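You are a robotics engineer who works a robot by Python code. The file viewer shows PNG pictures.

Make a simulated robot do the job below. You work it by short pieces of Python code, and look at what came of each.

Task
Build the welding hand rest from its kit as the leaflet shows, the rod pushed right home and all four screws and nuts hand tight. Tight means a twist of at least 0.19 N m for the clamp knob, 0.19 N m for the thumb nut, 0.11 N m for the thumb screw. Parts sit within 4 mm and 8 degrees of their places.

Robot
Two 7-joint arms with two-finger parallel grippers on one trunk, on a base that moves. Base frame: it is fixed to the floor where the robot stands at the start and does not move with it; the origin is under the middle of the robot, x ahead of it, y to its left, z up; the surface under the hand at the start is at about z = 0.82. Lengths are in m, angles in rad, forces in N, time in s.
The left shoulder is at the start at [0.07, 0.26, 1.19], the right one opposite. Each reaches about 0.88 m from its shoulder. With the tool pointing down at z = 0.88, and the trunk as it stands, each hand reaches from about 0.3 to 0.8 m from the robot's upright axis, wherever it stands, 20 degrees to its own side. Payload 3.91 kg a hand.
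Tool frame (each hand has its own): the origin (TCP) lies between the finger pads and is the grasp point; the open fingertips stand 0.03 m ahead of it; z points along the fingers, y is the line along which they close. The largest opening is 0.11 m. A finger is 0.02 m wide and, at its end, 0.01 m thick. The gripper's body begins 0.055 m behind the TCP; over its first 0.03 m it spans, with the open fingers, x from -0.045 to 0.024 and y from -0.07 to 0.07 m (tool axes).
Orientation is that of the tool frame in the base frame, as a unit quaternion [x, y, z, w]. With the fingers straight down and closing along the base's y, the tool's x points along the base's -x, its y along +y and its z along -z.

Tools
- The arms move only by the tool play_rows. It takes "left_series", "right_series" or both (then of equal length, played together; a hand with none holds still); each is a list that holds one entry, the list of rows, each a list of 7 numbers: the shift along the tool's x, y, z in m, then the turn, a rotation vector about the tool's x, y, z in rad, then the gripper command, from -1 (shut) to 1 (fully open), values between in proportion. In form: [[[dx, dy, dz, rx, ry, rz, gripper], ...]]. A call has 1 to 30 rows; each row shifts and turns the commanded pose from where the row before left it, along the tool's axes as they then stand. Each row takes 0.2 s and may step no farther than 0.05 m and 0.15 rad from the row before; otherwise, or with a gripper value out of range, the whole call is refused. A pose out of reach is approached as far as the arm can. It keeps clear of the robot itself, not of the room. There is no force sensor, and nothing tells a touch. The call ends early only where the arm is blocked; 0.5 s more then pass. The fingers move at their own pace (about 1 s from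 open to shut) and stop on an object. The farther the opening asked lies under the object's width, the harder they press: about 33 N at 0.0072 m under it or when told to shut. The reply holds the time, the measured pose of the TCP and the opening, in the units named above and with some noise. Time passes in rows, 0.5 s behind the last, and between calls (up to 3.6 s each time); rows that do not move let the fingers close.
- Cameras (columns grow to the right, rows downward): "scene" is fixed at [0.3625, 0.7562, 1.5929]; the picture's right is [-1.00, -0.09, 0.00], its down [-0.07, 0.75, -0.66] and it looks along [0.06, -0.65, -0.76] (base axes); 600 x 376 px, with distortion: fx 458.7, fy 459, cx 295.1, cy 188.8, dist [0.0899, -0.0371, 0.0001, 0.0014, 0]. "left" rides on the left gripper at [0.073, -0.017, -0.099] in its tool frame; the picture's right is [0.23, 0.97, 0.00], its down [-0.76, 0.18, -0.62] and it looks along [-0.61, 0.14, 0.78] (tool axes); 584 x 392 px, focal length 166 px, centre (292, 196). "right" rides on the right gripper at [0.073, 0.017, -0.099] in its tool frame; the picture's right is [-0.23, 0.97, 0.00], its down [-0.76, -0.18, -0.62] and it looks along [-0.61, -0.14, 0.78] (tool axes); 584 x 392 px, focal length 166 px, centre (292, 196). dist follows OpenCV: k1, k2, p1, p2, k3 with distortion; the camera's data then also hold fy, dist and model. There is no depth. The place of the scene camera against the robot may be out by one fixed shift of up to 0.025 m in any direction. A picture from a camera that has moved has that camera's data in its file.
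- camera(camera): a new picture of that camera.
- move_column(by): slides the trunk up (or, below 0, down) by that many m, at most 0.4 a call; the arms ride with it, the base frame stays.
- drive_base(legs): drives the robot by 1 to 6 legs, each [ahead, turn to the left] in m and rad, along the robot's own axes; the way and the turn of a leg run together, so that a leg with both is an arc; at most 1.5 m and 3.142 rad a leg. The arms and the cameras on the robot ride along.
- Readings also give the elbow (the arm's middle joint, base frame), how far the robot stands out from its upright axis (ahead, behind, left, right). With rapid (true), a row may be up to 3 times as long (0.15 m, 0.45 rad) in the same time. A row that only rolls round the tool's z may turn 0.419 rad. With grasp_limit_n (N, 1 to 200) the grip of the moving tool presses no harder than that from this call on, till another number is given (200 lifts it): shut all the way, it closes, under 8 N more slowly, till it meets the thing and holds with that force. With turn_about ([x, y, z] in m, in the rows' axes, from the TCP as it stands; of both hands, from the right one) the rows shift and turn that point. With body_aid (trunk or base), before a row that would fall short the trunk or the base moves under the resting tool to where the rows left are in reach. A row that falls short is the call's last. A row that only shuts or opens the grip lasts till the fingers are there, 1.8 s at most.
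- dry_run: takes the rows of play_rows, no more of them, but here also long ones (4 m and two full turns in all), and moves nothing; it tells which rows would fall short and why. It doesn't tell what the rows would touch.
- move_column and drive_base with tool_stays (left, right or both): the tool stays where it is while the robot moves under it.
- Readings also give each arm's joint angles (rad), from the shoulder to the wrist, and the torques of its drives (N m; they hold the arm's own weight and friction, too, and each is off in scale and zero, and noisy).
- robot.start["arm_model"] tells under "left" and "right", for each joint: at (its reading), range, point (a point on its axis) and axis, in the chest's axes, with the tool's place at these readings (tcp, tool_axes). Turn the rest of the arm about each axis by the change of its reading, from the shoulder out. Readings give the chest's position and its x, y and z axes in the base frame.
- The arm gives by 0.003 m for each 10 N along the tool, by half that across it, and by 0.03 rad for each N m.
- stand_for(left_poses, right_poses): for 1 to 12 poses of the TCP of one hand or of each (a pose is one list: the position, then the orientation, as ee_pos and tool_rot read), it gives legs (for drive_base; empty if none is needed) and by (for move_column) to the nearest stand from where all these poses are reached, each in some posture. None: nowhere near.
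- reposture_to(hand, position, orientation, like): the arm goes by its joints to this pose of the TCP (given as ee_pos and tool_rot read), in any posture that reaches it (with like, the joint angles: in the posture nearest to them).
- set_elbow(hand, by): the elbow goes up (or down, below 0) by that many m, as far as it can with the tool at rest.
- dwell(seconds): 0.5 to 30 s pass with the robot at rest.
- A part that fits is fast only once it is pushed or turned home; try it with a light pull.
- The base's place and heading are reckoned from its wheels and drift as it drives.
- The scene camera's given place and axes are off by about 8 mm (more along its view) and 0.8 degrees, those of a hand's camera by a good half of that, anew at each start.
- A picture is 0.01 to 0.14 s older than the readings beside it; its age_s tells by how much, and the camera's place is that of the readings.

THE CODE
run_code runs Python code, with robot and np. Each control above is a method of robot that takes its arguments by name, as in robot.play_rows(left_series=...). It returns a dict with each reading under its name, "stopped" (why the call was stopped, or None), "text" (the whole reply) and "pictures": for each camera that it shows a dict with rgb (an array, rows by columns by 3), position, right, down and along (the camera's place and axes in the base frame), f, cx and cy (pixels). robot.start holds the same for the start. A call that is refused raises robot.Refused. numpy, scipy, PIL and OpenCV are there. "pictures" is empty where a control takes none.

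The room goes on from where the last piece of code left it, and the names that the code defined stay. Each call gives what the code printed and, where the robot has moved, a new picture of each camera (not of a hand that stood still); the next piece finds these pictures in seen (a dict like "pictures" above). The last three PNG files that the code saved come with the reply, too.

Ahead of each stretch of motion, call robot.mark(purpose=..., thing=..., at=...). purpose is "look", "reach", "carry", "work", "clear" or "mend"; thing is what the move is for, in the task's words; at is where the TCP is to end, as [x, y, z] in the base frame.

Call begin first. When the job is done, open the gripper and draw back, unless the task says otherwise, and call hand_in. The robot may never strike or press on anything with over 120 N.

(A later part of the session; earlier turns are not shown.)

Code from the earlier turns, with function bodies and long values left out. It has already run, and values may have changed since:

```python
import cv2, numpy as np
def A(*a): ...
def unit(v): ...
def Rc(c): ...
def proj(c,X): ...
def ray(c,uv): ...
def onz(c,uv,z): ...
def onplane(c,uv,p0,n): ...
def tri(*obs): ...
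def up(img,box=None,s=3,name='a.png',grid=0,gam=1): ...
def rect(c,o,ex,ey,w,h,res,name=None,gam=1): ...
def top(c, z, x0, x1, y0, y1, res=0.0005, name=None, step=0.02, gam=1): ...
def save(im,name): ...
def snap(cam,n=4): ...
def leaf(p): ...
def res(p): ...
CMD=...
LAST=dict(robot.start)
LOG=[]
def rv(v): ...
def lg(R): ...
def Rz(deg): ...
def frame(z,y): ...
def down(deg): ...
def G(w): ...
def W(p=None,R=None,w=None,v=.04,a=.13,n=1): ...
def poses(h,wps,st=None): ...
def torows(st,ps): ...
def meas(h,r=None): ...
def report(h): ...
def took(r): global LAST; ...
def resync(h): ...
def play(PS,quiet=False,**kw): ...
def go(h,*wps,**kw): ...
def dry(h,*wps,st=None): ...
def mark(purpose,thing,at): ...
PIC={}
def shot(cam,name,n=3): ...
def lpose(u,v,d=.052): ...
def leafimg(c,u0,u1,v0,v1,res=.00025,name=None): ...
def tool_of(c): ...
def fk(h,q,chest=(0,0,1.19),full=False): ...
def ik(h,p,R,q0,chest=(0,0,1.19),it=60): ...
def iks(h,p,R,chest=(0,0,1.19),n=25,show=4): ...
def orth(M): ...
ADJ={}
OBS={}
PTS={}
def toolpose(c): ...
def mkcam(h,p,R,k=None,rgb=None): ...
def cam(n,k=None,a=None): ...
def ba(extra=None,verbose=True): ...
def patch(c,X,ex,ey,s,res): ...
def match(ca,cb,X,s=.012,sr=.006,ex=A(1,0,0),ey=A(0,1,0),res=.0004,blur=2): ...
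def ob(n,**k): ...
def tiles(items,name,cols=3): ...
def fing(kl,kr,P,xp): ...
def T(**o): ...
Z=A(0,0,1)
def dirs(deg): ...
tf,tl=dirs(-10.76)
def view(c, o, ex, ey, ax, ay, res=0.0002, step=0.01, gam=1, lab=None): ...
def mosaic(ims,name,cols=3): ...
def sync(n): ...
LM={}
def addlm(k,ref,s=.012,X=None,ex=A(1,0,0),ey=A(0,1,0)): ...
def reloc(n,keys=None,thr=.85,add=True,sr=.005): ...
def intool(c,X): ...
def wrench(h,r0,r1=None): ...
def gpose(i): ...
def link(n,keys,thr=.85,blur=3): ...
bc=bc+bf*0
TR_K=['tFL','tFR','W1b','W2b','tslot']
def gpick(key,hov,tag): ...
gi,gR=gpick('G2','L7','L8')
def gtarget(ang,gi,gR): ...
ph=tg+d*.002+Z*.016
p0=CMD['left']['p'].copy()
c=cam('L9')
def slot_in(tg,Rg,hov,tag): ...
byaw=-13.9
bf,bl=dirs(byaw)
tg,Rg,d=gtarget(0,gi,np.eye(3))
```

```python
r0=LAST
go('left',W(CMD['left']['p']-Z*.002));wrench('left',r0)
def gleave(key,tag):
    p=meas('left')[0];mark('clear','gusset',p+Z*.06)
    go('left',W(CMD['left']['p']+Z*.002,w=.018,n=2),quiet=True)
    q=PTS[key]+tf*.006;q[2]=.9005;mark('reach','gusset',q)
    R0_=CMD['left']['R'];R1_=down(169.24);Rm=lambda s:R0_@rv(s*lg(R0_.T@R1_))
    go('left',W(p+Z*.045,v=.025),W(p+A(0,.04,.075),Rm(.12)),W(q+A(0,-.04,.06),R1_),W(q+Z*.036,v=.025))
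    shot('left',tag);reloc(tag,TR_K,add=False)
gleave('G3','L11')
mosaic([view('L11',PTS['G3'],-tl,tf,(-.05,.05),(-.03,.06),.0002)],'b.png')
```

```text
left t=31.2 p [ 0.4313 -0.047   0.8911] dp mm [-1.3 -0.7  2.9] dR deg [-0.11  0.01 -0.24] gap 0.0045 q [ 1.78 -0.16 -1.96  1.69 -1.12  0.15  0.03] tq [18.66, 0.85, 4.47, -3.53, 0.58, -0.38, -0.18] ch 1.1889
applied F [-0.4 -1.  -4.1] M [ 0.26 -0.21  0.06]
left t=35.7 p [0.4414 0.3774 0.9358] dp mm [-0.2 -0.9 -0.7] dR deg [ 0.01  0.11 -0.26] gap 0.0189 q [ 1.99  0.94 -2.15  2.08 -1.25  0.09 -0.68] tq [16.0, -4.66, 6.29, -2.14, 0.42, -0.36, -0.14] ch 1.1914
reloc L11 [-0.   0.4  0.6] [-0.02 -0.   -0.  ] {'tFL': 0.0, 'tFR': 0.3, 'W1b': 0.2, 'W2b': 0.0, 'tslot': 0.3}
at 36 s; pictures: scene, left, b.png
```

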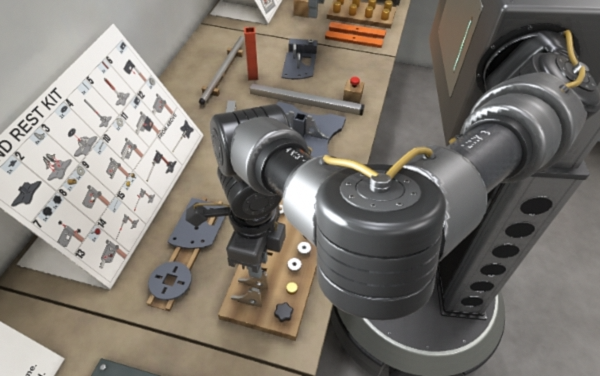

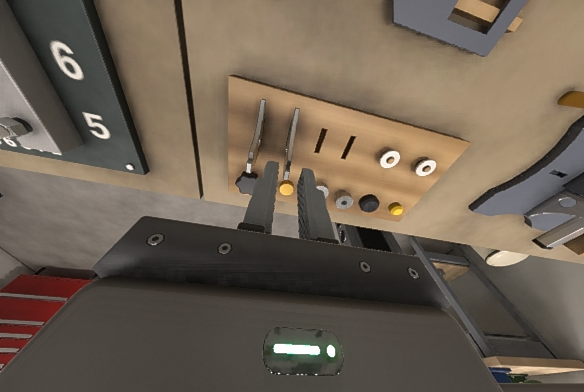

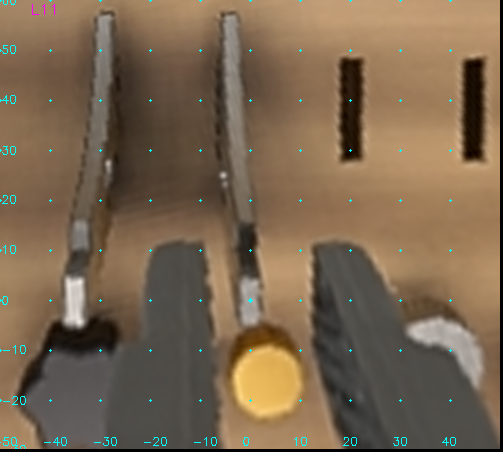

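```python
from scipy.ndimage import gaussian_filter1d
def samp(c,P):
    uv=np.nan_to_num(proj(c,P),nan=-99).astype(np.float32);g=np.asarray(c['rgb'],np.float32)
    ok=(uv[...,0]>1)&(uv[...,0]<g.shape[1]-2)&(uv[...,1]>1)&(uv[...,1]<g.shape[0]-2)
    return cv2.remap(g,uv[...,0],uv[...,1],cv2.INTER_CUBIC),ok.all()
def edge(c,P0,P1,nrm,rng=.003,first=True):
    t=np.linspace(0,1,25);o=np.linspace(-rng,rng,121)
    P=P0+t[:,None,None]*(P1-P0)+o[None,:,None]*nrm
    v,ok=samp(c,P)
    if not ok:return None
    pr=gaussian_filter1d(v.mean(0),3,axis=0,order=1,mode='nearest');g=np.linalg.norm(pr,axis=1)
    pk=[i for i in range(3,118) if g[i]>=g[i-1] and g[i]>g[i+1] and g[i]>.5*g.max()]
    if not pk or g.max()<.4:return None
    i=pk[0] if first else max(pk,key=lambda i:g[i]);return o[i]
def baseedges(n,hw=.09):
    c=cam(n);out=[]
    for a in range(4):
        d,t=dirs(byaw+90*a)
        for s in(-1,1):
            e=edge(c,bc+d*hw+t*s*.06,bc+d*hw+t*s*.084,d)
            out.append(np.nan if e is None else e*1e3)
    print(n,'F,L,N,R',np.round(out,2));return np.array(out)
for n in('L4','L5','L6','L9','L10','R0','R1','S0'):baseedges(n)
gi,gR=gpick('G3','L11','L12')
def gcarry(ang,gi,tag):
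    tg,Rg,d=gtarget(ang,gi,np.eye(3));ph=tg+d*.002+Z*.017
    p0=CMD['left']['p'].copy();R0_=CMD['left']['R'];Rm=lambda s:R0_@rv(s*lg(R0_.T@Rg))
    mark('carry','gusset',ph)
    go('left',W(p0+Z*.02,v=.01),W(p0+A(0,-.03,.06),Rm(.1),v=.03),W(ph+A(0,.05,.068),Rg),W(ph+Z*.055,v=.03),W(ph,v=.015))
    shot('left',tag);c=cam(tag);print('err',np.round((c['p']-tg)*1e3,1));baseedges(tag)
    mosaic([view(tag,bc,-np.cross(Z,d),d,(-.1,.1),(-.04,.1),.00016,gam=.7)],'a.png')
    return tg,Rg,d
tg,Rg,d=gcarry(-90,gi,'L13')
```

```text
L4 F,L,N,R [-1.65   nan   nan -0.4  -0.6  -0.05 -2.15 -0.5 ]
L5 F,L,N,R [-1.55   nan   nan -0.35 -0.7  -0.05 -0.3  -0.4 ]
L6 F,L,N,R [-1.35   nan   nan -0.5  -0.5  -0.05 -1.8  -0.3 ]
L9 F,L,N,R [-0.95 -0.85 -0.85  0.1  -0.25   nan -0.45 -1.  ]
L10 F,L,N,R [-1.65 -1.15 -1.5  -0.3   0.25  1.9  -0.35 -0.55]
R0 F,L,N,R [  nan -1.     nan  0.15 -2.45 -1.15 -0.4  -0.7 ]
R1 F,L,N,R [  nan -1.1  -0.95   nan   nan   nan   nan  0.95]
S0 F,L,N,R [  nan -0.75  1.2   1.25  0.4   0.3  -1.05 -0.4 ]
sync left [ 0.4 -0.5 -0.2] [ 0.01  0.12 -0.24]
left t=37.6 p [0.4433 0.379  0.9022] dp mm [1.7 0.7 1.7] dR deg [0.01 0.11 0.21] gap 0.0047 q [ 1.93  0.93 -2.2   2.06 -1.18  0.03 -0.69] tq [15.59, -3.48, 5.56, -2.15, 0.39, -0.21, -0.23] ch 1.1876
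reloc L12 [-0.8  0.1 -0.6] [0.03 0.01 0.01] {'tFL': 0.1, 'tFR': 0.5, 'W1b': 0.2, 'W2b': 0.4, 'tslot': 0.2}
tab in tool [-7.3  0.1  3. ] tilt [0.02 0.11 0.25]
left t=42.5 p [ 0.3984 -0.0703  0.9124] dp mm [ 0.8 -0.5  1. ] dR deg [-0.16  0.02  0.09] gap 0.0045 q [ 1.85 -0.23 -1.96  1.76 -1.08  0.19 -1.4 ] tq [17.84, 3.61, 5.16, -3.41, 0.59, -0.26, -0.22] ch 1.1892
err [ 0.7 -2.3 18. ]
L13 F,L,N,R [-1.65 -0.3  -1.1    nan -0.2   0.15 -0.35  0.05]
at 43 s; pictures: scene, left, a.png
```

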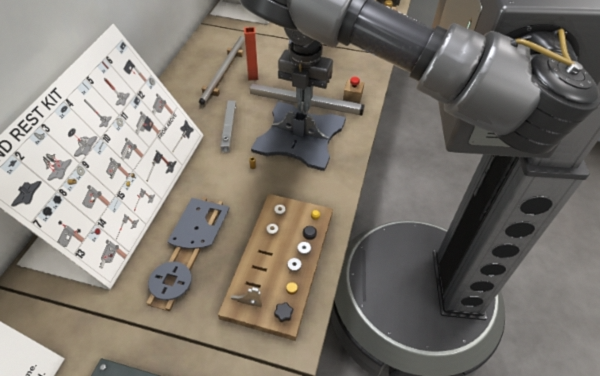

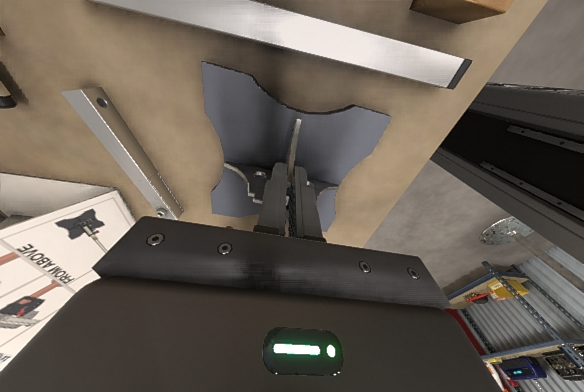

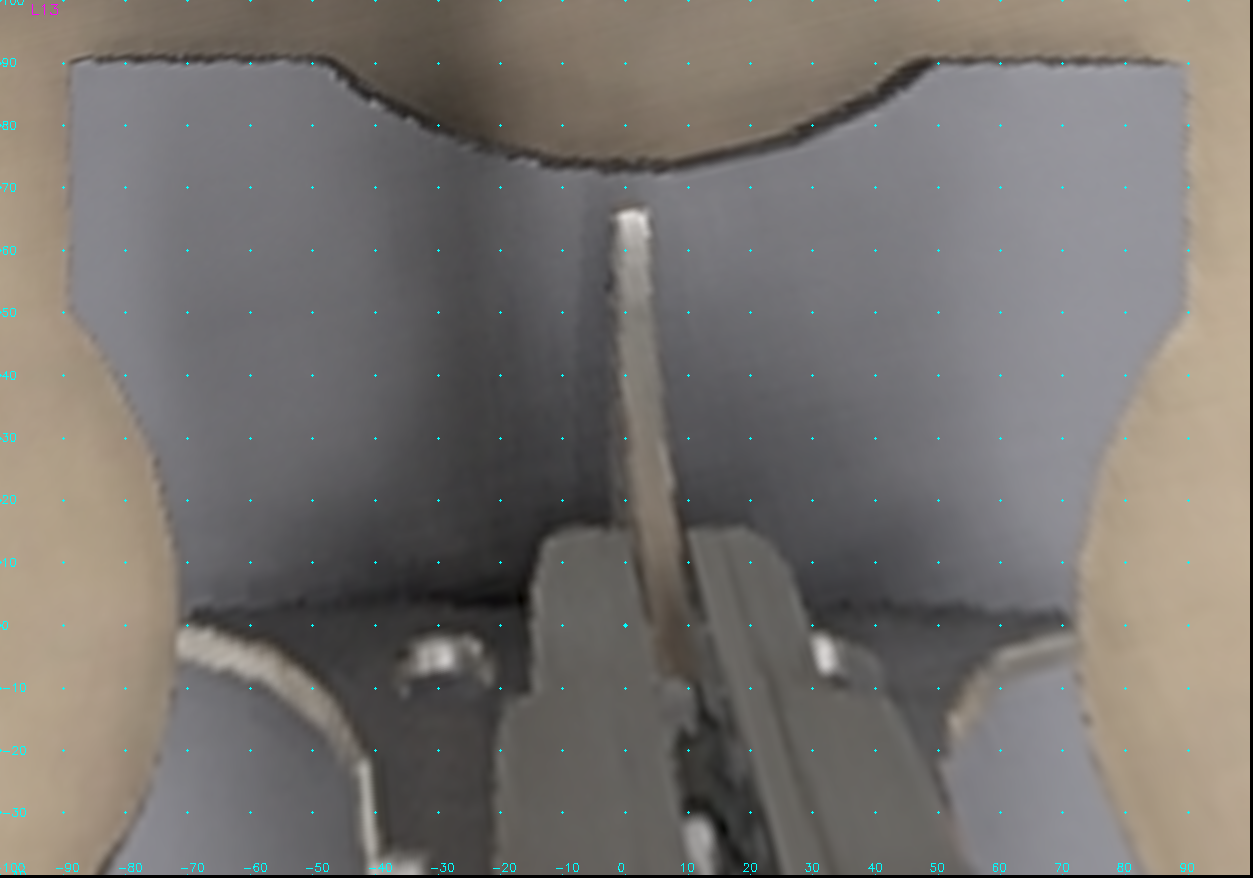

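```python
def slot_in(tg,Rg,hov,tag):
    sync(hov);r0=LAST;mark('work','gusset',tg)
    go('left',W(tg+Z*.0105,Rg,v=.004),W(tg+Z*.003,v=.003))
    e=meas('left')[0][2]-CMD['left']['p'][2];F=wrench('left',r0)
    if e>.003 or F[2]<-9: print('not in');shot('left',tag);return False
    go('left',W(tg-Z*.005,v=.003));wrench('left',r0)
    shot('left',tag);print('seat err',np.round((cam(tag)['p']-tg)*1e3,1));return True
ok=slot_in(tg,Rg,'L13','L14')
mosaic([view('L14',bc,-np.cross(Z,d),d,(-.08,.08),(-.03,.09),.00025,gam=.7)],'a.png')
```

```text
sync left [ 1.2 -0.4  1. ] [-0.09  0.05  0.13]
left t=43.8 p [ 0.3975 -0.0685  0.8979] dp mm [-0.6 -0.7  0.5] dR deg [0.02 0.16 0.09] gap 0.0045 q [ 1.82 -0.24 -1.98  1.75 -1.07  0.16 -1.4 ] tq [18.14, 2.82, 5.7, -3.43, 0.48, -0.48, -0.14] ch 1.1892
applied F [-1.1 -1.3  0.8] M [ 0.34 -0.48  0.08]
left t=44.7 p [ 0.3977 -0.0671  0.8935] dp mm [-0.4  0.7  4.1] dR deg [ 0.07 -0.09  0.09] gap 0.0045 q [ 1.81 -0.24 -1.98  1.74 -1.07  0.15 -1.41] tq [14.76, 2.96, 3.56, -3.22, 0.92, -0.45, -0.12] ch 1.1904
applied F [ 0.3 -1.  -9.2] M [-0.15 -0.    0.1 ]
seat err [ 0.1 -0.  -1.3]
at 45 s; pictures: scene, left, a.png
```

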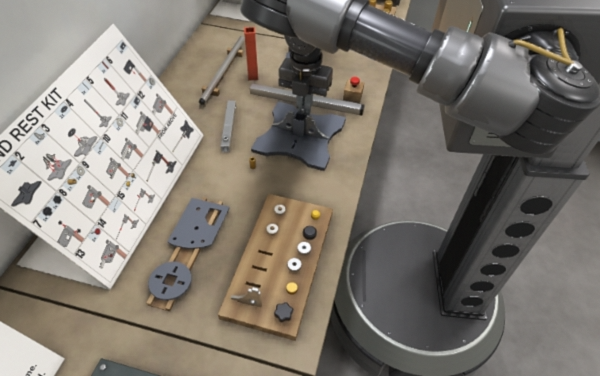

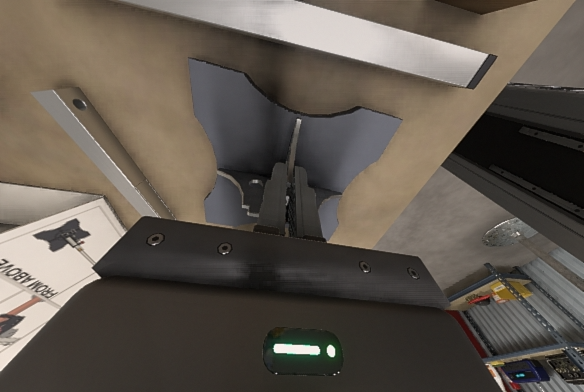

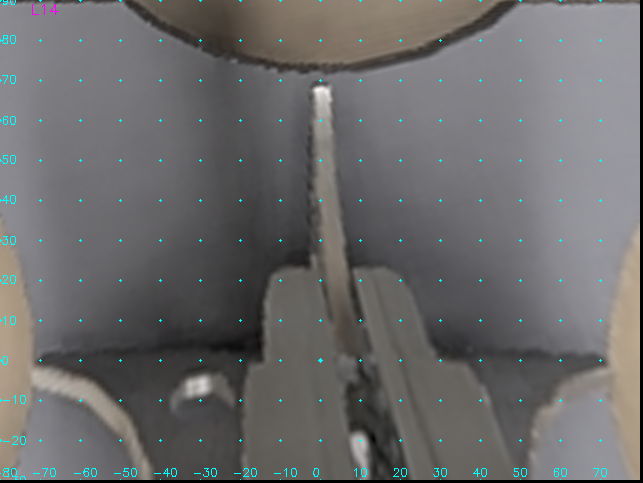

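```python
gleave('G4','L15')
c=cam('L15');Y,sc=match(cam('L7'),c,PTS['G4'],.007,.004);print('G4 check',np.round((Y-PTS['G4'])*1e3,1),sc)
assert np.linalg.norm(Y-PTS['G4'])<.0015
gi,gR=gpick('G4','L15','L16')
tg,Rg,d=gcarry(90,gi,'L17')
```

```text
left t=49.9 p [0.4486 0.4128 0.9363] dp mm [ 0.1 -0.1 -0.2] dR deg [-0.1   0.12 -0.14] gap 0.0184 q [ 2.01  1.   -2.17  2.   -1.27  0.12 -0.82] tq [15.99, -5.29, 5.82, -2.43, 0.39, -0.25, -0.08] ch 1.1879
reloc L15 [-0.   0.5 -0. ] [0.01 0.   0.01] {'tFL': 0.0, 'tFR': 0.2, 'W1b': 0.2, 'W2b': 0.2, 'tslot': 0.4}
G4 check [-0.3  0.2  0. ] 0.132884219288826
sync left [0.9 0.7 0.3] [-0.09  0.12 -0.13]
left t=52.0 p [0.4496 0.4135 0.8999] dp mm [ 1.1  0.6 -0.6] dR deg [-0.02 -0.23 -0.15] gap 0.0043 q [ 1.93  1.   -2.21  1.99 -1.19  0.04 -0.82] tq [16.06, -4.69, 5.73, -2.61, 0.52, -0.27, -0.17] ch 1.1897
reloc L16 [-0.8  0.   0.2] [0.01 0.01 0.03] {'tFL': 0.2, 'tFR': 0.6, 'W1b': 0.3, 'W2b': 0.4, 'tslot': 0.4}
tab in tool [-6.3 -0.4  1.9] tilt [-0.   -0.24 -0.16]
left t=56.7 p [ 0.4127 -0.0117  0.9073] dp mm [ 0.3 -1.6 -3. ] dR deg [ 0.14 -0.18  0.09] gap 0.0043 q [ 1.78 -0.07 -1.91  1.86 -1.18  0.1   1.67] tq [18.67, 1.59, 5.61, -3.49, 0.42, -0.16, -0.14] ch 1.1929
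err [ 1.3  0.3 13.8]
L17 F,L,N,R [-0.25  0.   -1.1  -0.75 -1.5  -0.15   nan   nan]
at 57 s; pictures: scene, left, a.png
```

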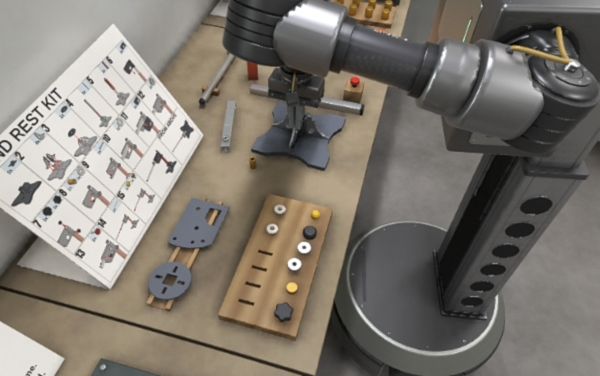

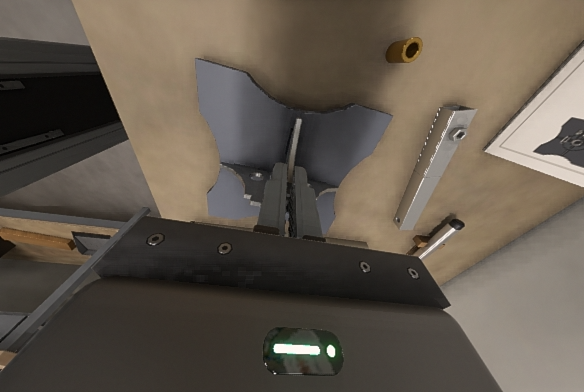

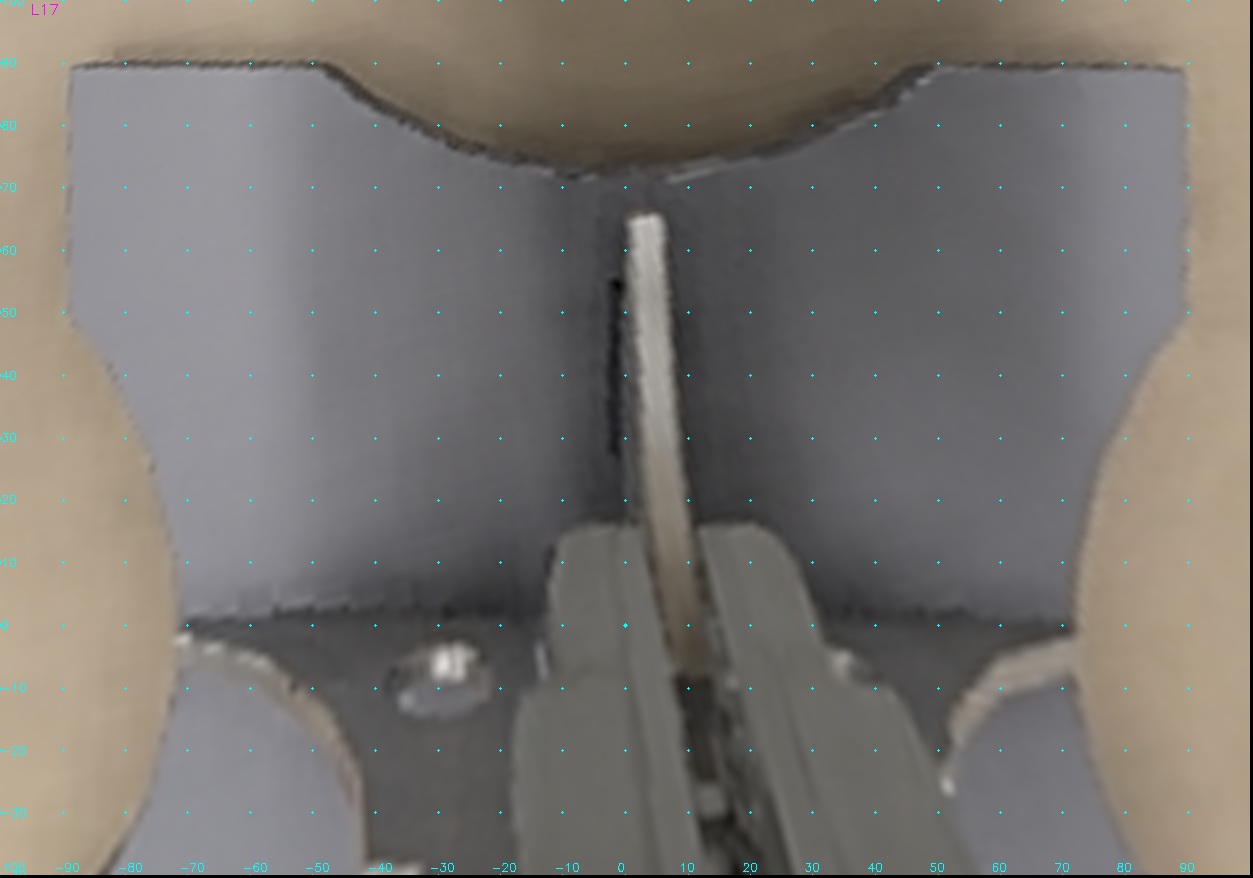

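```python
ADJ['L17']=np.r_[bl*.0009-bf*.0003,0,0,0]
ok=slot_in(tg,Rg,'L17','L18')
mosaic([view('L18',bc,-np.cross(Z,d),d,(-.08,.08),(-.03,.09),.00025,gam=.7)]+[view(n,PTS['disc'],-tl,tf,(-.05,.05),(-.05,.05),.0002) for n in('L0','S8')],'a.png')
```

```text
sync left [ 0.8 -0.7 -3.2] [ 0.17 -0.13  0.11]
left t=57.9 p [ 0.412  -0.0116  0.8994] dp mm [0.1 0.5 3.1] dR deg [ 0.19 -0.43  0.18] gap 0.0043 q [ 1.76 -0.08 -1.92  1.86 -1.18  0.08  1.68] tq [17.87, -0.18, 5.91, -2.15, 1.3, -0.19, -0.11] ch 1.193
applied F [-4.4 -1.7 -1.8] M [-0.25 -0.65  0.02]
not in
at 58 s; pictures: scene, left, a.png
```

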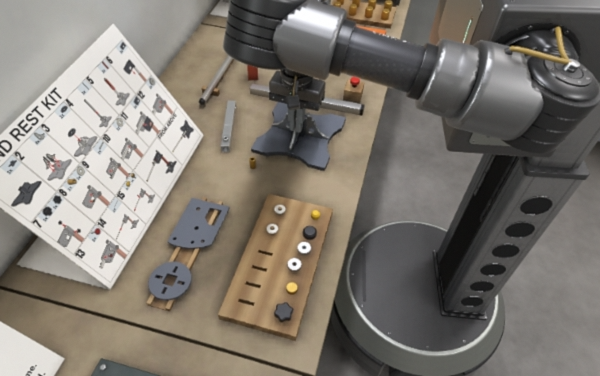

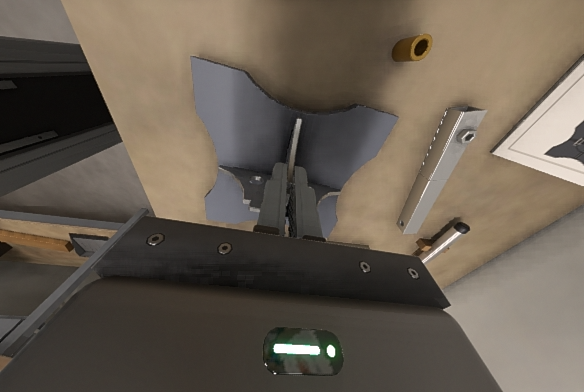

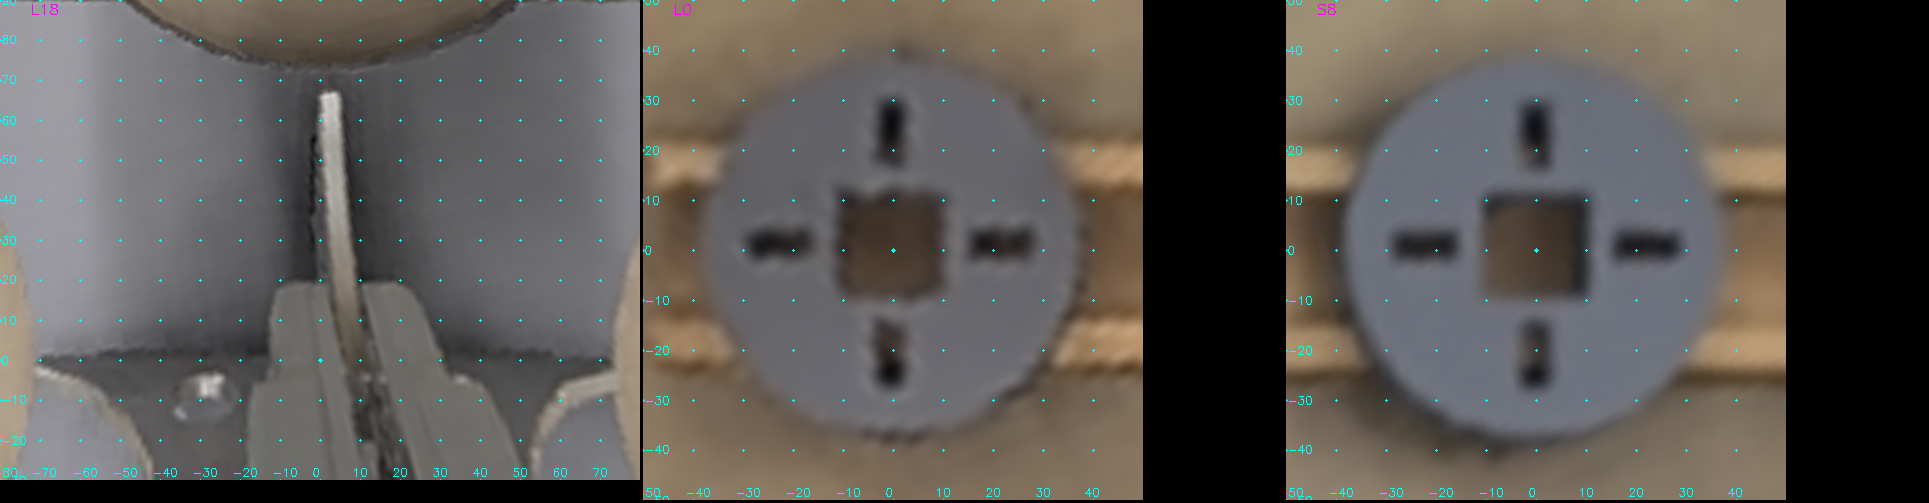

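```python
for n in('L17','L18'):baseedges(n)
print(np.round((cam('L18')['p']-tg)*1e3,1))
mosaic([view(n,bc,-np.cross(Z,dd),dd,(-.015,.015),(.015,.08),.00008,.005,gam=.6) for n,dd in(('L17',bl),('L18',bl),('L14',-bl),('L10',bf))],'a.png',4)
```

```text
L17 F,L,N,R [-0.5  -0.3  -0.2   0.15 -1.2   0.1    nan   nan]
L18 F,L,N,R [ 1.5   1.45 -0.25 -0.05 -1.25  0.05   nan  1.95]
[0.7 0.3 6.8]
at 58 s; pictures: a.png
```

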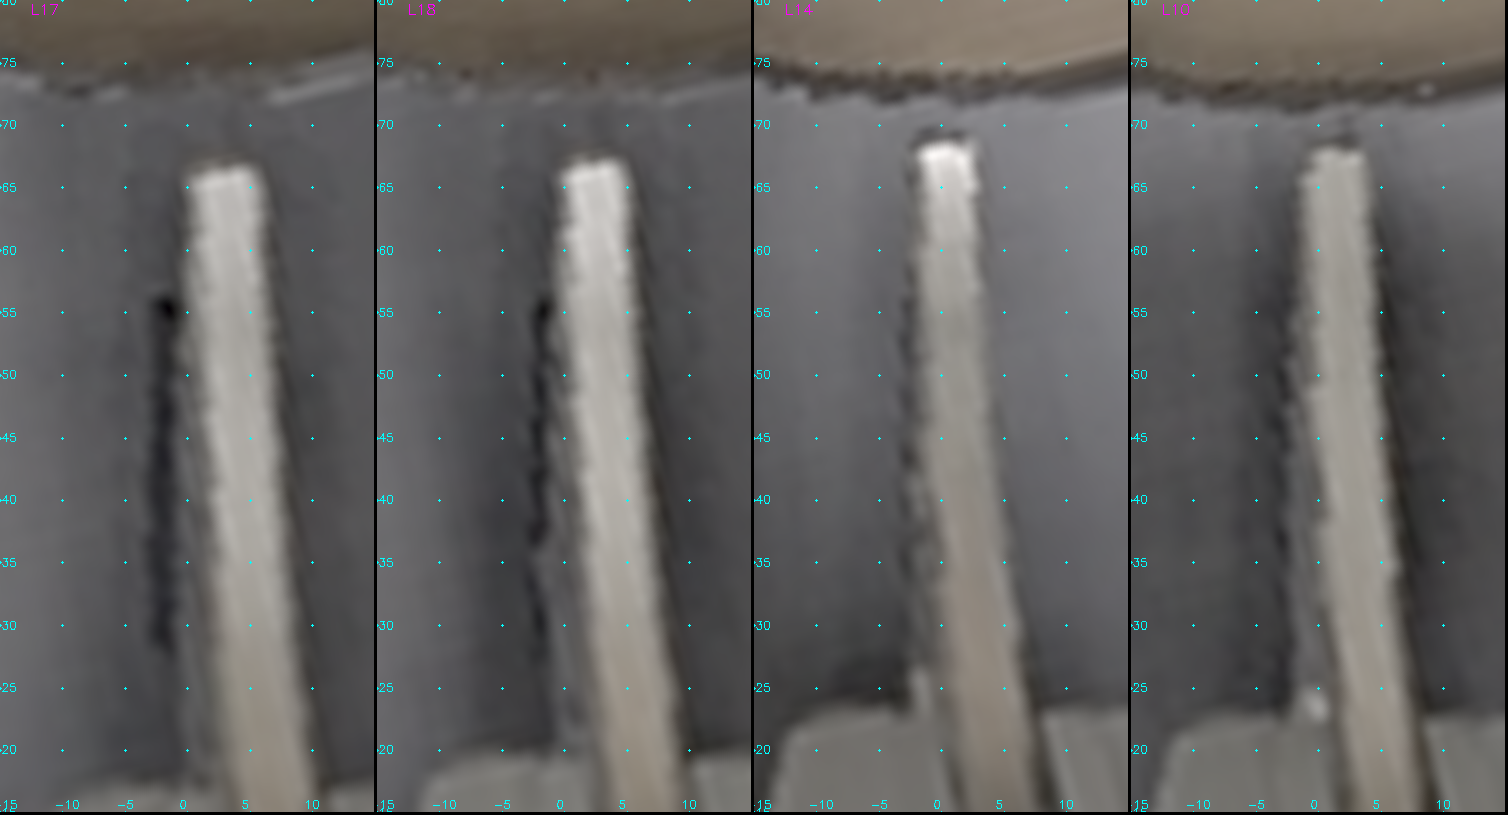

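```python
mark('mend','gusset',tg)
r0=PIC['L17']['rd'];p=CMD['left']['p'].copy()
go('left',W(p-bf*.0012+Z*.002,n=2),W(p-bf*.0012-Z*.001,v=.002))
e=meas('left')[0][2]-CMD['left']['p'][2];wrench('left',r0)
if e<.003:
    go('left',W(p-bf*.001-Z*.008,v=.003));wrench('left',r0)
shot('left','L19');print(np.round((cam('L19')['p']-tg)*1e3,1))
```

```text
left t=59.0 p [ 0.4118 -0.0127  0.8986] dp mm [ 1.1 -0.9  3.3] dR deg [ 0.19 -0.43 -0.07] gap 0.0043 q [ 1.76 -0.07 -1.92  1.86 -1.18  0.08  1.68] tq [16.83, -0.3, 5.67, -2.35, 1.47, -0.16, -0.07] ch 1.193
applied F [-3.9 -2.4 -4.3] M [-0.23 -0.49  0.06]
[-0.6 -0.1  5.4]
at 59 s; pictures: scene
```

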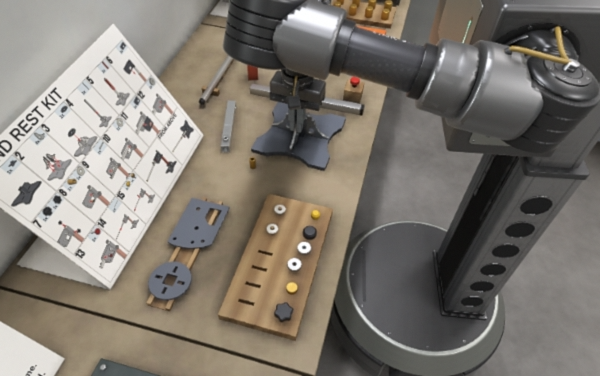

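```python
c=cam('L18')
for k,uv,z in(('a1',(191,56),.8324),('a2',(398,118),.8324),('a3',(422,44),.8463),('a4',(467,136),.845),('a5',(205,221),.8324)):addlm(k,'L18',.012,onz(c,uv,z))
AK=['a1','a2','a3','a4','a5']
for n in('L17','L19'):
    reloc(n,AK,add=False);print(np.round((cam(n)['p']-c['p'])*1e3,2),np.round(np.degrees(lg(cam(n)['R']@c['R'].T)),2))
mosaic([view(n,bc,-np.cross(Z,dd),dd,(-.015,.015),(.015,.08),.0001,.005,gam=.6) for n,dd in(('L18',bl),('L19',bl))],'a.png',4)
for r in LOG[-5:]:print(r['clock'],r['left_joint torques'],r['left_joint angles'],r['chest position'])
```

```text
reloc L17 [0.7 0.8 1.1] [ 0.02 -0.06 -0.01] {'a1': 0.3, 'a2': 0.1, 'a3': 0.1, 'a4': 0.3, 'a5': 2.0}
[1.37 0.86 8.1 ] [ 0.03  0.22 -0.09]
reloc L19 [0.6 0.5 1.2] [-0.   -0.01  0.1 ] {'a1': 0.1, 'a2': 0.1, 'a3': 0.2, 'a4': 0.2, 'a5': 0.4}
[-0.59  0.15 -0.2 ] [-0.   -0.   -0.11]
51.2 [16.13, -3.95, 5.31, -2.91, 0.54, -0.34, -0.15] [1.93, 0.995, -2.21, 1.986, -1.185, 0.042, -0.822] [0.0002, 0.0002, 1.1897]
52.0 [16.06, -4.69, 5.73, -2.61, 0.52, -0.27, -0.17] [1.932, 0.995, -2.208, 1.986, -1.189, 0.044, -0.822] [0.0002, 0.0002, 1.1897]
56.7 [18.67, 1.59, 5.61, -3.49, 0.42, -0.16, -0.14] [1.778, -0.066, -1.909, 1.862, -1.18, 0.099, 1.674] [0.0017, 0.0004, 1.1929]
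57.9 [17.87, -0.18, 5.91, -2.15, 1.3, -0.19, -0.11] [1.761, -0.075, -1.918, 1.859, -1.176, 0.079, 1.676] [0.0014, 0.0008, 1.193]
59.0 [16.83, -0.3, 5.67, -2.35, 1.47, -0.16, -0.07] [1.761, -0.073, -1.918, 1.864, -1.178, 0.075, 1.677] [0.0016, 0.0007, 1.193]
at 59 s; pictures: a.png
```

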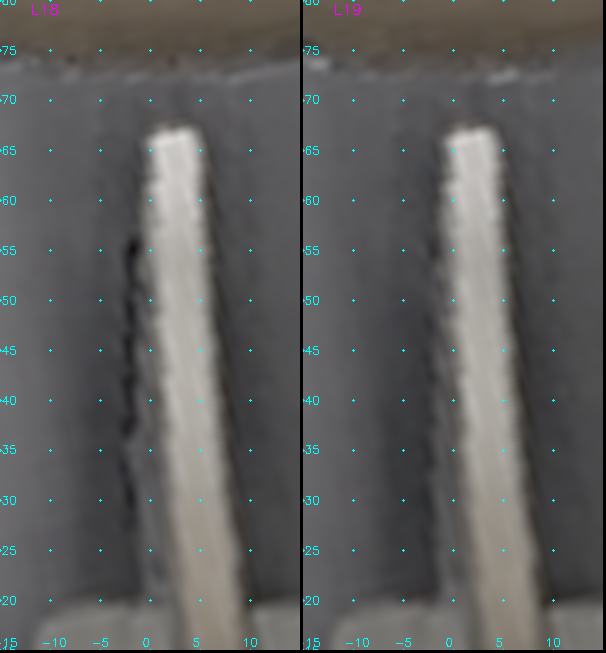

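```python
p=CMD['left']['p'].copy()
go('left',W(p+Z*.004,v=.002),W(p+Z*.004-bl*.0009),W(p-Z*.0005-bl*.0009,v=.0015))
e=meas('left')[0][2];wrench('left',r0)
if e<.8972:
    go('left',W(p-bl*.0008-Z*.007,v=.003));wrench('left',r0)
shot('left','L20');reloc('L20',AK,add=False);print(np.round((cam('L20')['p']-cam('L18')['p'])*1e3,2))
```

```text
left t=60.5 p [ 0.4117 -0.0128  0.8986] dp mm [ 1.2 -0.2  3.8] dR deg [ 0.19 -0.43 -0.07] gap 0.0043 q [ 1.76 -0.07 -1.92  1.86 -1.18  0.08  1.68] tq [16.52, -0.37, 5.81, -2.85, 1.5, -0.15, -0.16] ch 1.193
applied F [-2.5 -3.5 -4.9] M [-0.03 -0.21 -0.02]
reloc L20 [0.7 0.6 1.2] [ 0.   -0.01  0.08] {'a1': 0.1, 'a2': 0.1, 'a3': 0.2, 'a4': 0.2, 'a5': 0.5}
[-0.61  0.15 -0.22]
at 61 s; pictures: scene
```

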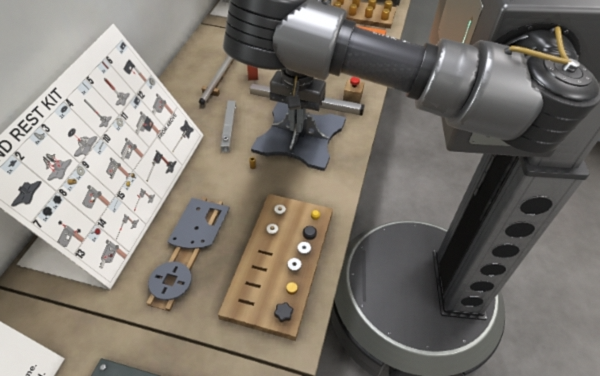

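```python
p=CMD['left']['p'].copy()
go('left',W(p+Z*.007,v=.003));wrench('left',r0)
shot('left','L21');reloc('L21',AK,add=False);print(np.round((cam('L21')['p']-cam('L18')['p'])*1e3,2),np.round(np.degrees(lg(cam('L21')['R']@Rg.T)),2))
shot('scene','S10',6);shot('right','R7')
mosaic([view(n,bc,-np.cross(Z,dd),dd,(-.015,.015),(.015,.08),.0001,.005,gam=.6) for n,dd in(('L20',bl),('L21',bl))]+[up(PIC['S10']['rgb'],(270,100,325,165),10,None,10,.7)],'a.png',4)
```

```text
left t=61.5 p [ 0.4099 -0.0125  0.9019] dp mm [-0.6  0.1  0.1] dR deg [ 0.07 -0.09  0.09] gap 0.0043 q [ 1.77 -0.07 -1.91  1.87 -1.18  0.08  1.68] tq [19.46, 0.6, 7.53, -3.14, 1.25, -0.23, -0.16] ch 1.1929
applied F [-2.1 -2.3  3.4] M [-0.14 -0.25 -0.02]
reloc L21 [0.5 0.9 1. ] [ 0.06 -0.08  0.01] {'a1': 0.5, 'a2': 0.2, 'a3': 0.1, 'a4': 0.6, 'a5': 2.0}
[-1.    0.38  2.87] [ 0.15 -0.27  0.12]
at 61 s; pictures: scene, left, a.png
```

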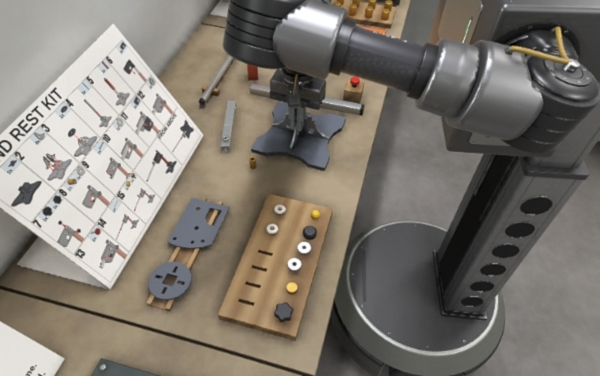

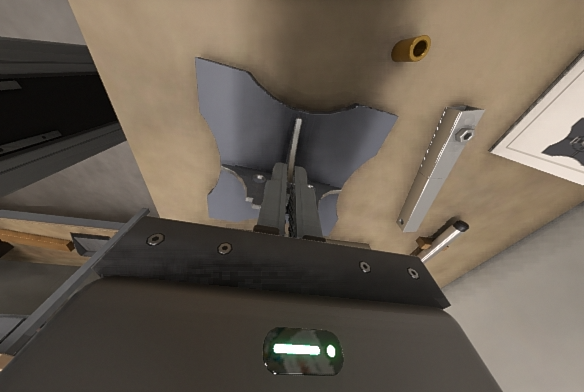

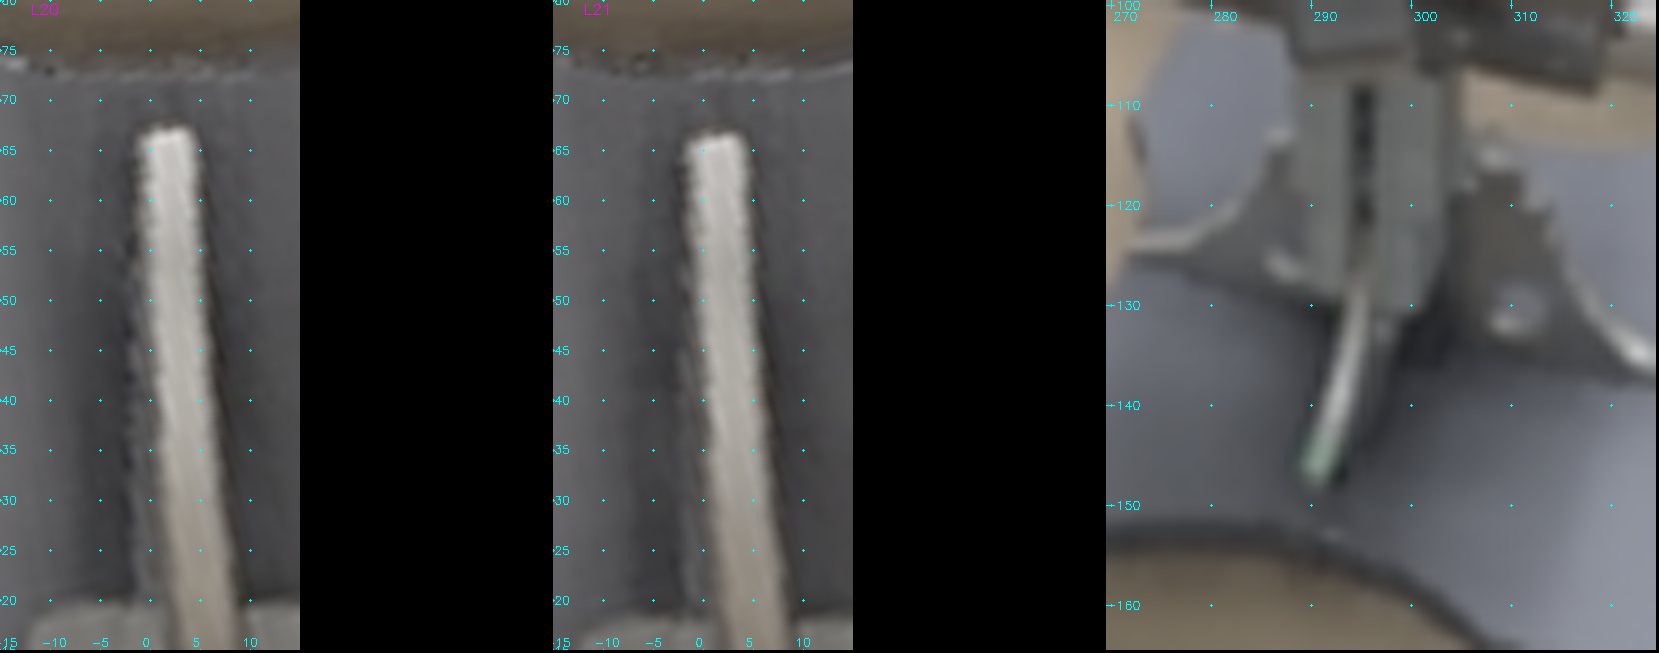

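```python
p=CMD['left']['p'].copy()
go('left',W(p-bl*.001,n=1),W(p-bl*.001-Z*.0095,v=.0025))
e=meas('left')[0][2];wrench('left',r0)
if e<.8972:
    go('left',W(p-bl*.0008-Z*.0145,v=.003));wrench('left',r0)
shot('left','L22');reloc('L22',AK,add=False);print(np.round((cam('L22')['p']-cam('L18')['p'])*1e3,2))
```

```text
left t=62.6 p [ 0.4105 -0.0113  0.8994] dp mm [0.2 2.3 7.1] dR deg [ 0.21 -0.27  0.09] gap 0.0043 q [ 1.76 -0.08 -1.91  1.86 -1.18  0.08  1.68] tq [13.23, -1.23, 4.08, -2.24, 2.12, -0.38, -0.14] ch 1.1917
applied F [ -3.6  -4.4 -14.7] M [-0.39 -0.47 -0.01]
reloc L22 [ 0.5 -0.1  1.1] [ 0.   -0.04  0.02] {'a1': 0.2, 'a2': 0.2, 'a3': 0.2, 'a4': 0.4, 'a5': 0.2}
[-1.21  0.31  0.57]
at 63 s; pictures: scene
```

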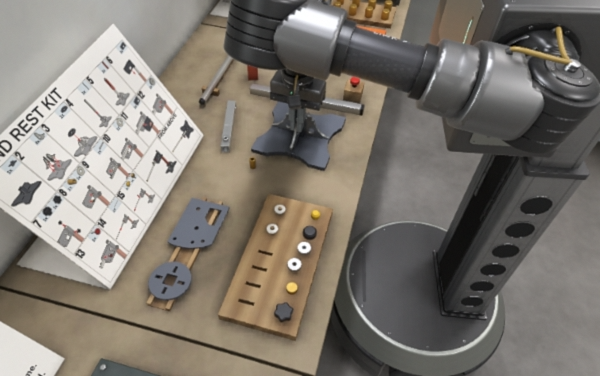

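```python
ns=['L8','L10','L12','L14','L16','L17','L22']
mosaic([up(PIC[n]['rgb'],(280,105,308,215),7.5,None,10,.7) for n in ns],'a.png',7)
mosaic([view(n,bc,-np.cross(Z,dd),dd,(-.095,.095),(.04,.098),.00013,.01,gam=.6) for n,dd in(('L22',bl),('L14',-bl))],'b.png',1)
```

```text
at 63 s; pictures: a.png, b.png
```

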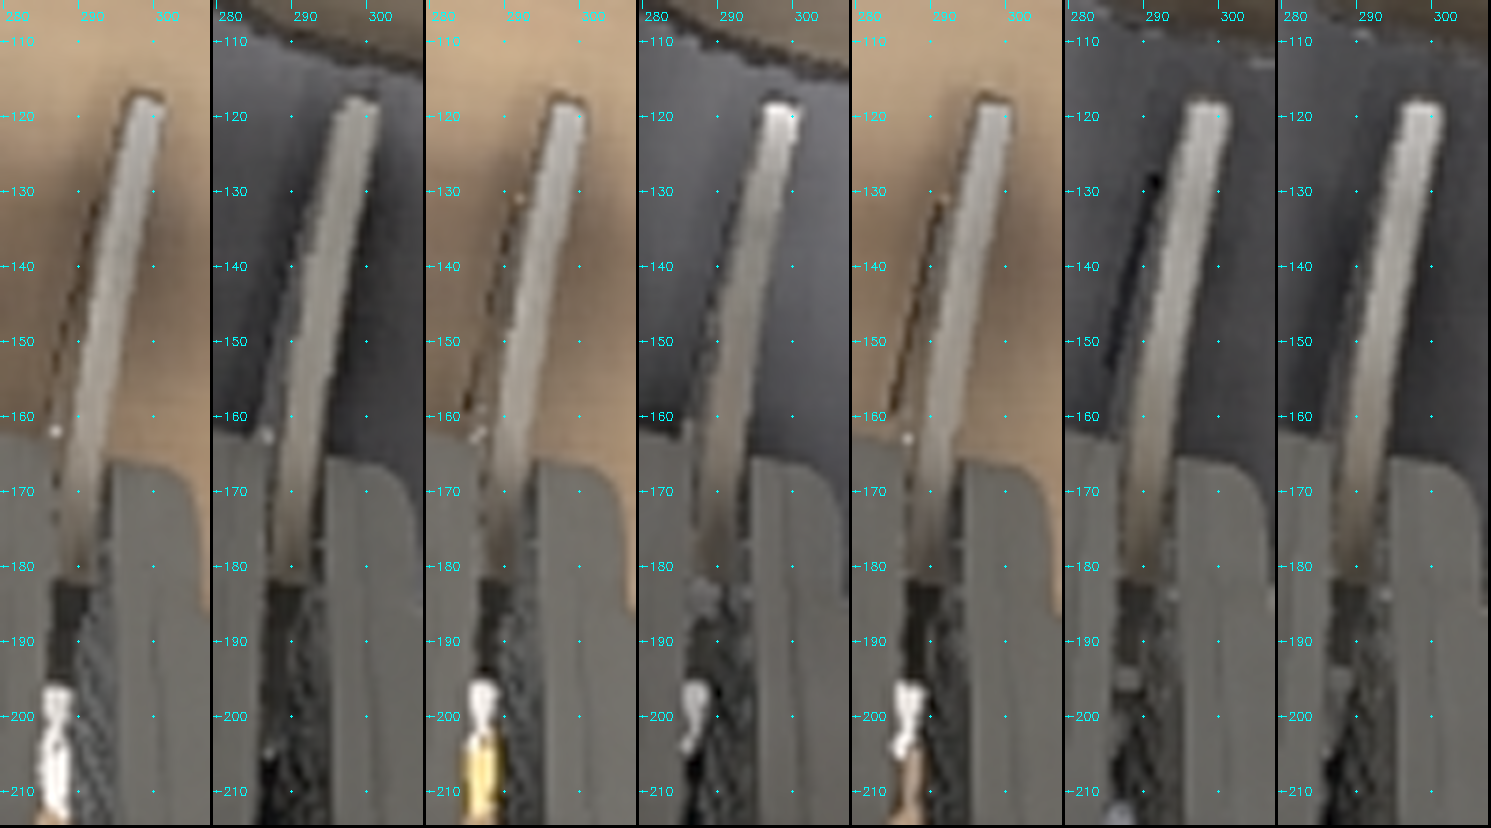

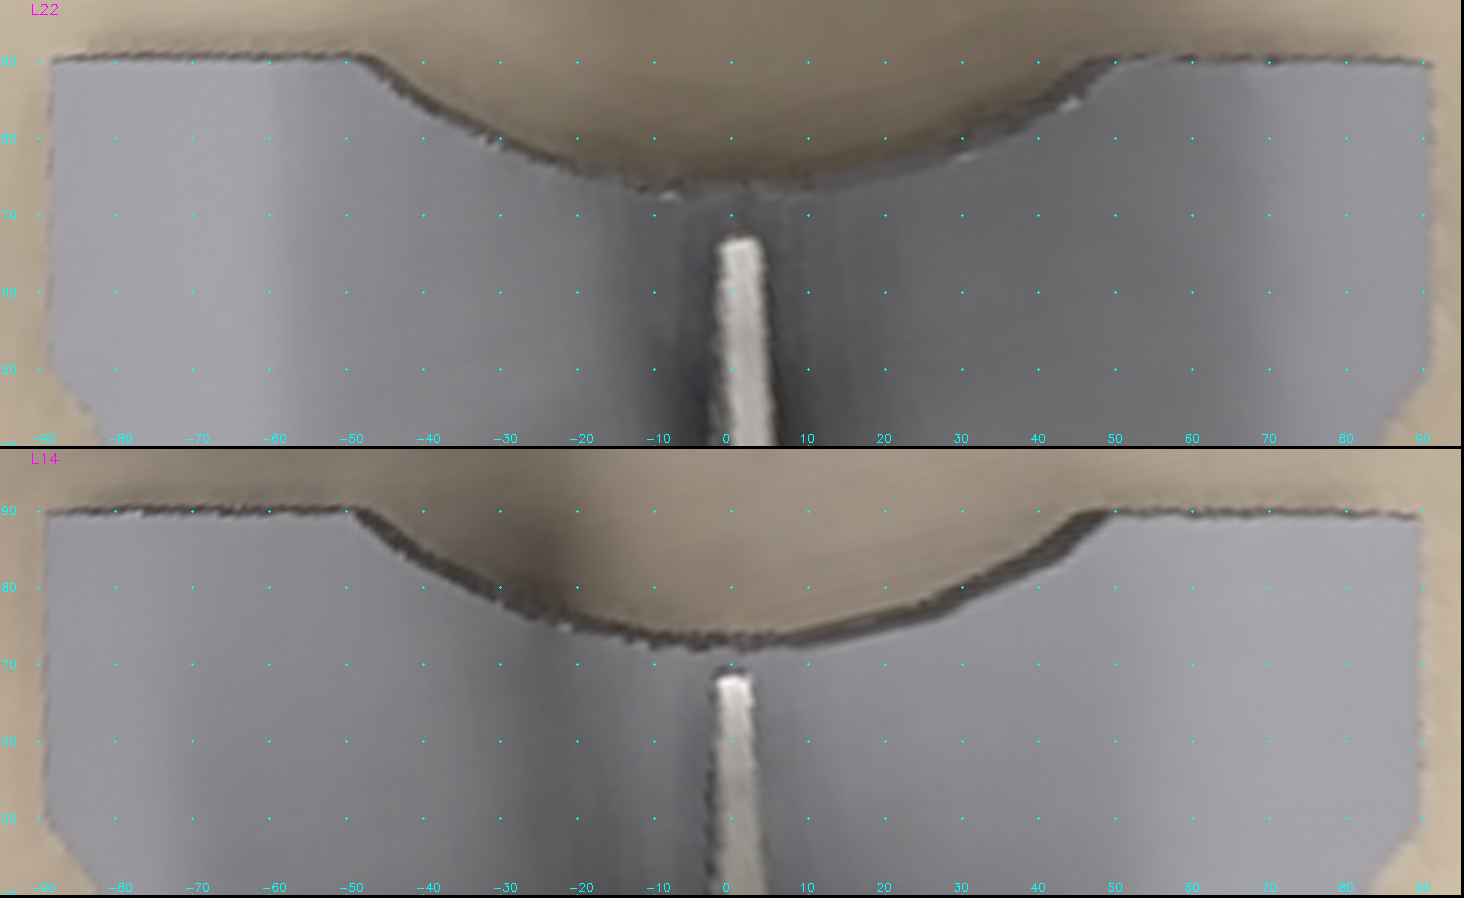

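```python
pa=cam('L22')['p'].copy();q=pa+bl*.0009+bf*.0006
go('left',W(A(pa[0],pa[1],pa[2]+.003),v=.004),W(q+Z*.004),W(q-Z*.005,v=.0025))
e=meas('left')[0][2];wrench('left',r0)
if e<.8972:
    go('left',W(q-Z*.012,v=.003));wrench('left',r0)
shot('left','L23');reloc('L23',AK,add=False);print(np.round((cam('L23')['p']-cam('L18')['p'])*1e3,2))
```

```text
left t=64.6 p [ 0.4109 -0.0112  0.8965] dp mm [-1.2 -0.4  0.8] dR deg [-0.18 -0.14 -0.07] gap 0.0043 q [ 1.75 -0.06 -1.91  1.86 -1.18  0.07  1.67] tq [19.39, 1.5, 5.41, -2.49, 0.44, -0.23, -0.15] ch 1.193
applied F [-2.4  1.7  1.3] M [-0.36 -0.5  -0.01]
left t=65.3 p [ 0.4106 -0.0116  0.8929] dp mm [-1.5 -0.8  4.2] dR deg [ 0.14 -0.18  0.  ] gap 0.0043 q [ 1.74 -0.07 -1.92  1.85 -1.18  0.06  1.66] tq [18.03, 1.1, 5.24, -2.32, 0.6, -0.34, -0.17] ch 1.1931
applied F [-2.9  1.  -1.7] M [-0.38 -0.65 -0.04]
reloc L23 [ 1.  -0.4  0.5] [-0.01 -0.03  0.01] {'a1': 0.0, 'a2': 0.3, 'a3': 0.2, 'a4': 0.1}
[ 0.28  0.38 -6.76]
at 65 s; pictures: scene, left
```

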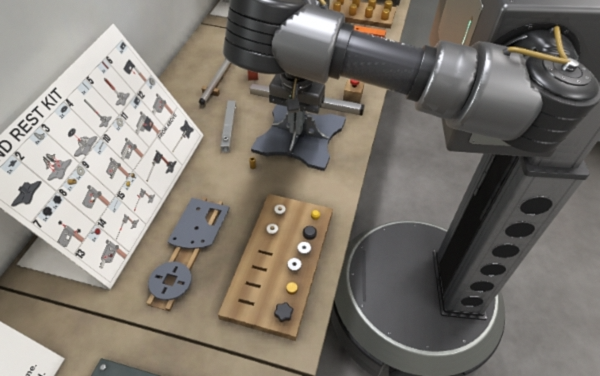

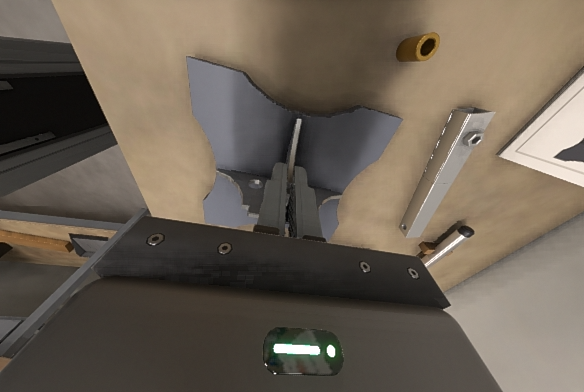

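```python
p=cam('L23')['p'].copy();mark('clear','gusset',p+Z*.06)
go('left',W(CMD['left']['p']+Z*.002,w=.018,n=2),W(p+Z*.04,v=.025),W(p+Z*.06+bl*.005,w=.095,n=3),quiet=True)
shot('left','L24');shot('right','R8')
dc=PTS['disc']+tf*.001+tl*.0004
mark('reach','disc',dc+Z*.024)
go('left',W(dc+A(-.03,-.05,.11),down(259.24)),W(dc+Z*.055,v=.03))
shot('left','L25');shot('scene','S11')
mosaic([view('L24',bc+Z*.059,-bl,bf,(-.045,.045),(-.045,.045),.00013,gam=.7),view('L25',dc,-tl,tf,(-.045,.045),(-.045,.045),.00013,gam=.8)],'a.png')
```

```text
left t=70.2 p [0.6075 0.3781 0.891 ] dp mm [-0.8  0.1  0.3] dR deg [ 0.02  0.16 -0.36] gap 0.0951 q [ 1.78  0.6  -2.18  1.29 -1.14  0.3   0.51] tq [22.66, -1.3, 5.1, -3.91, 0.57, -0.28, -0.13] ch 1.1888
at 70 s; pictures: scene, left, a.png
```

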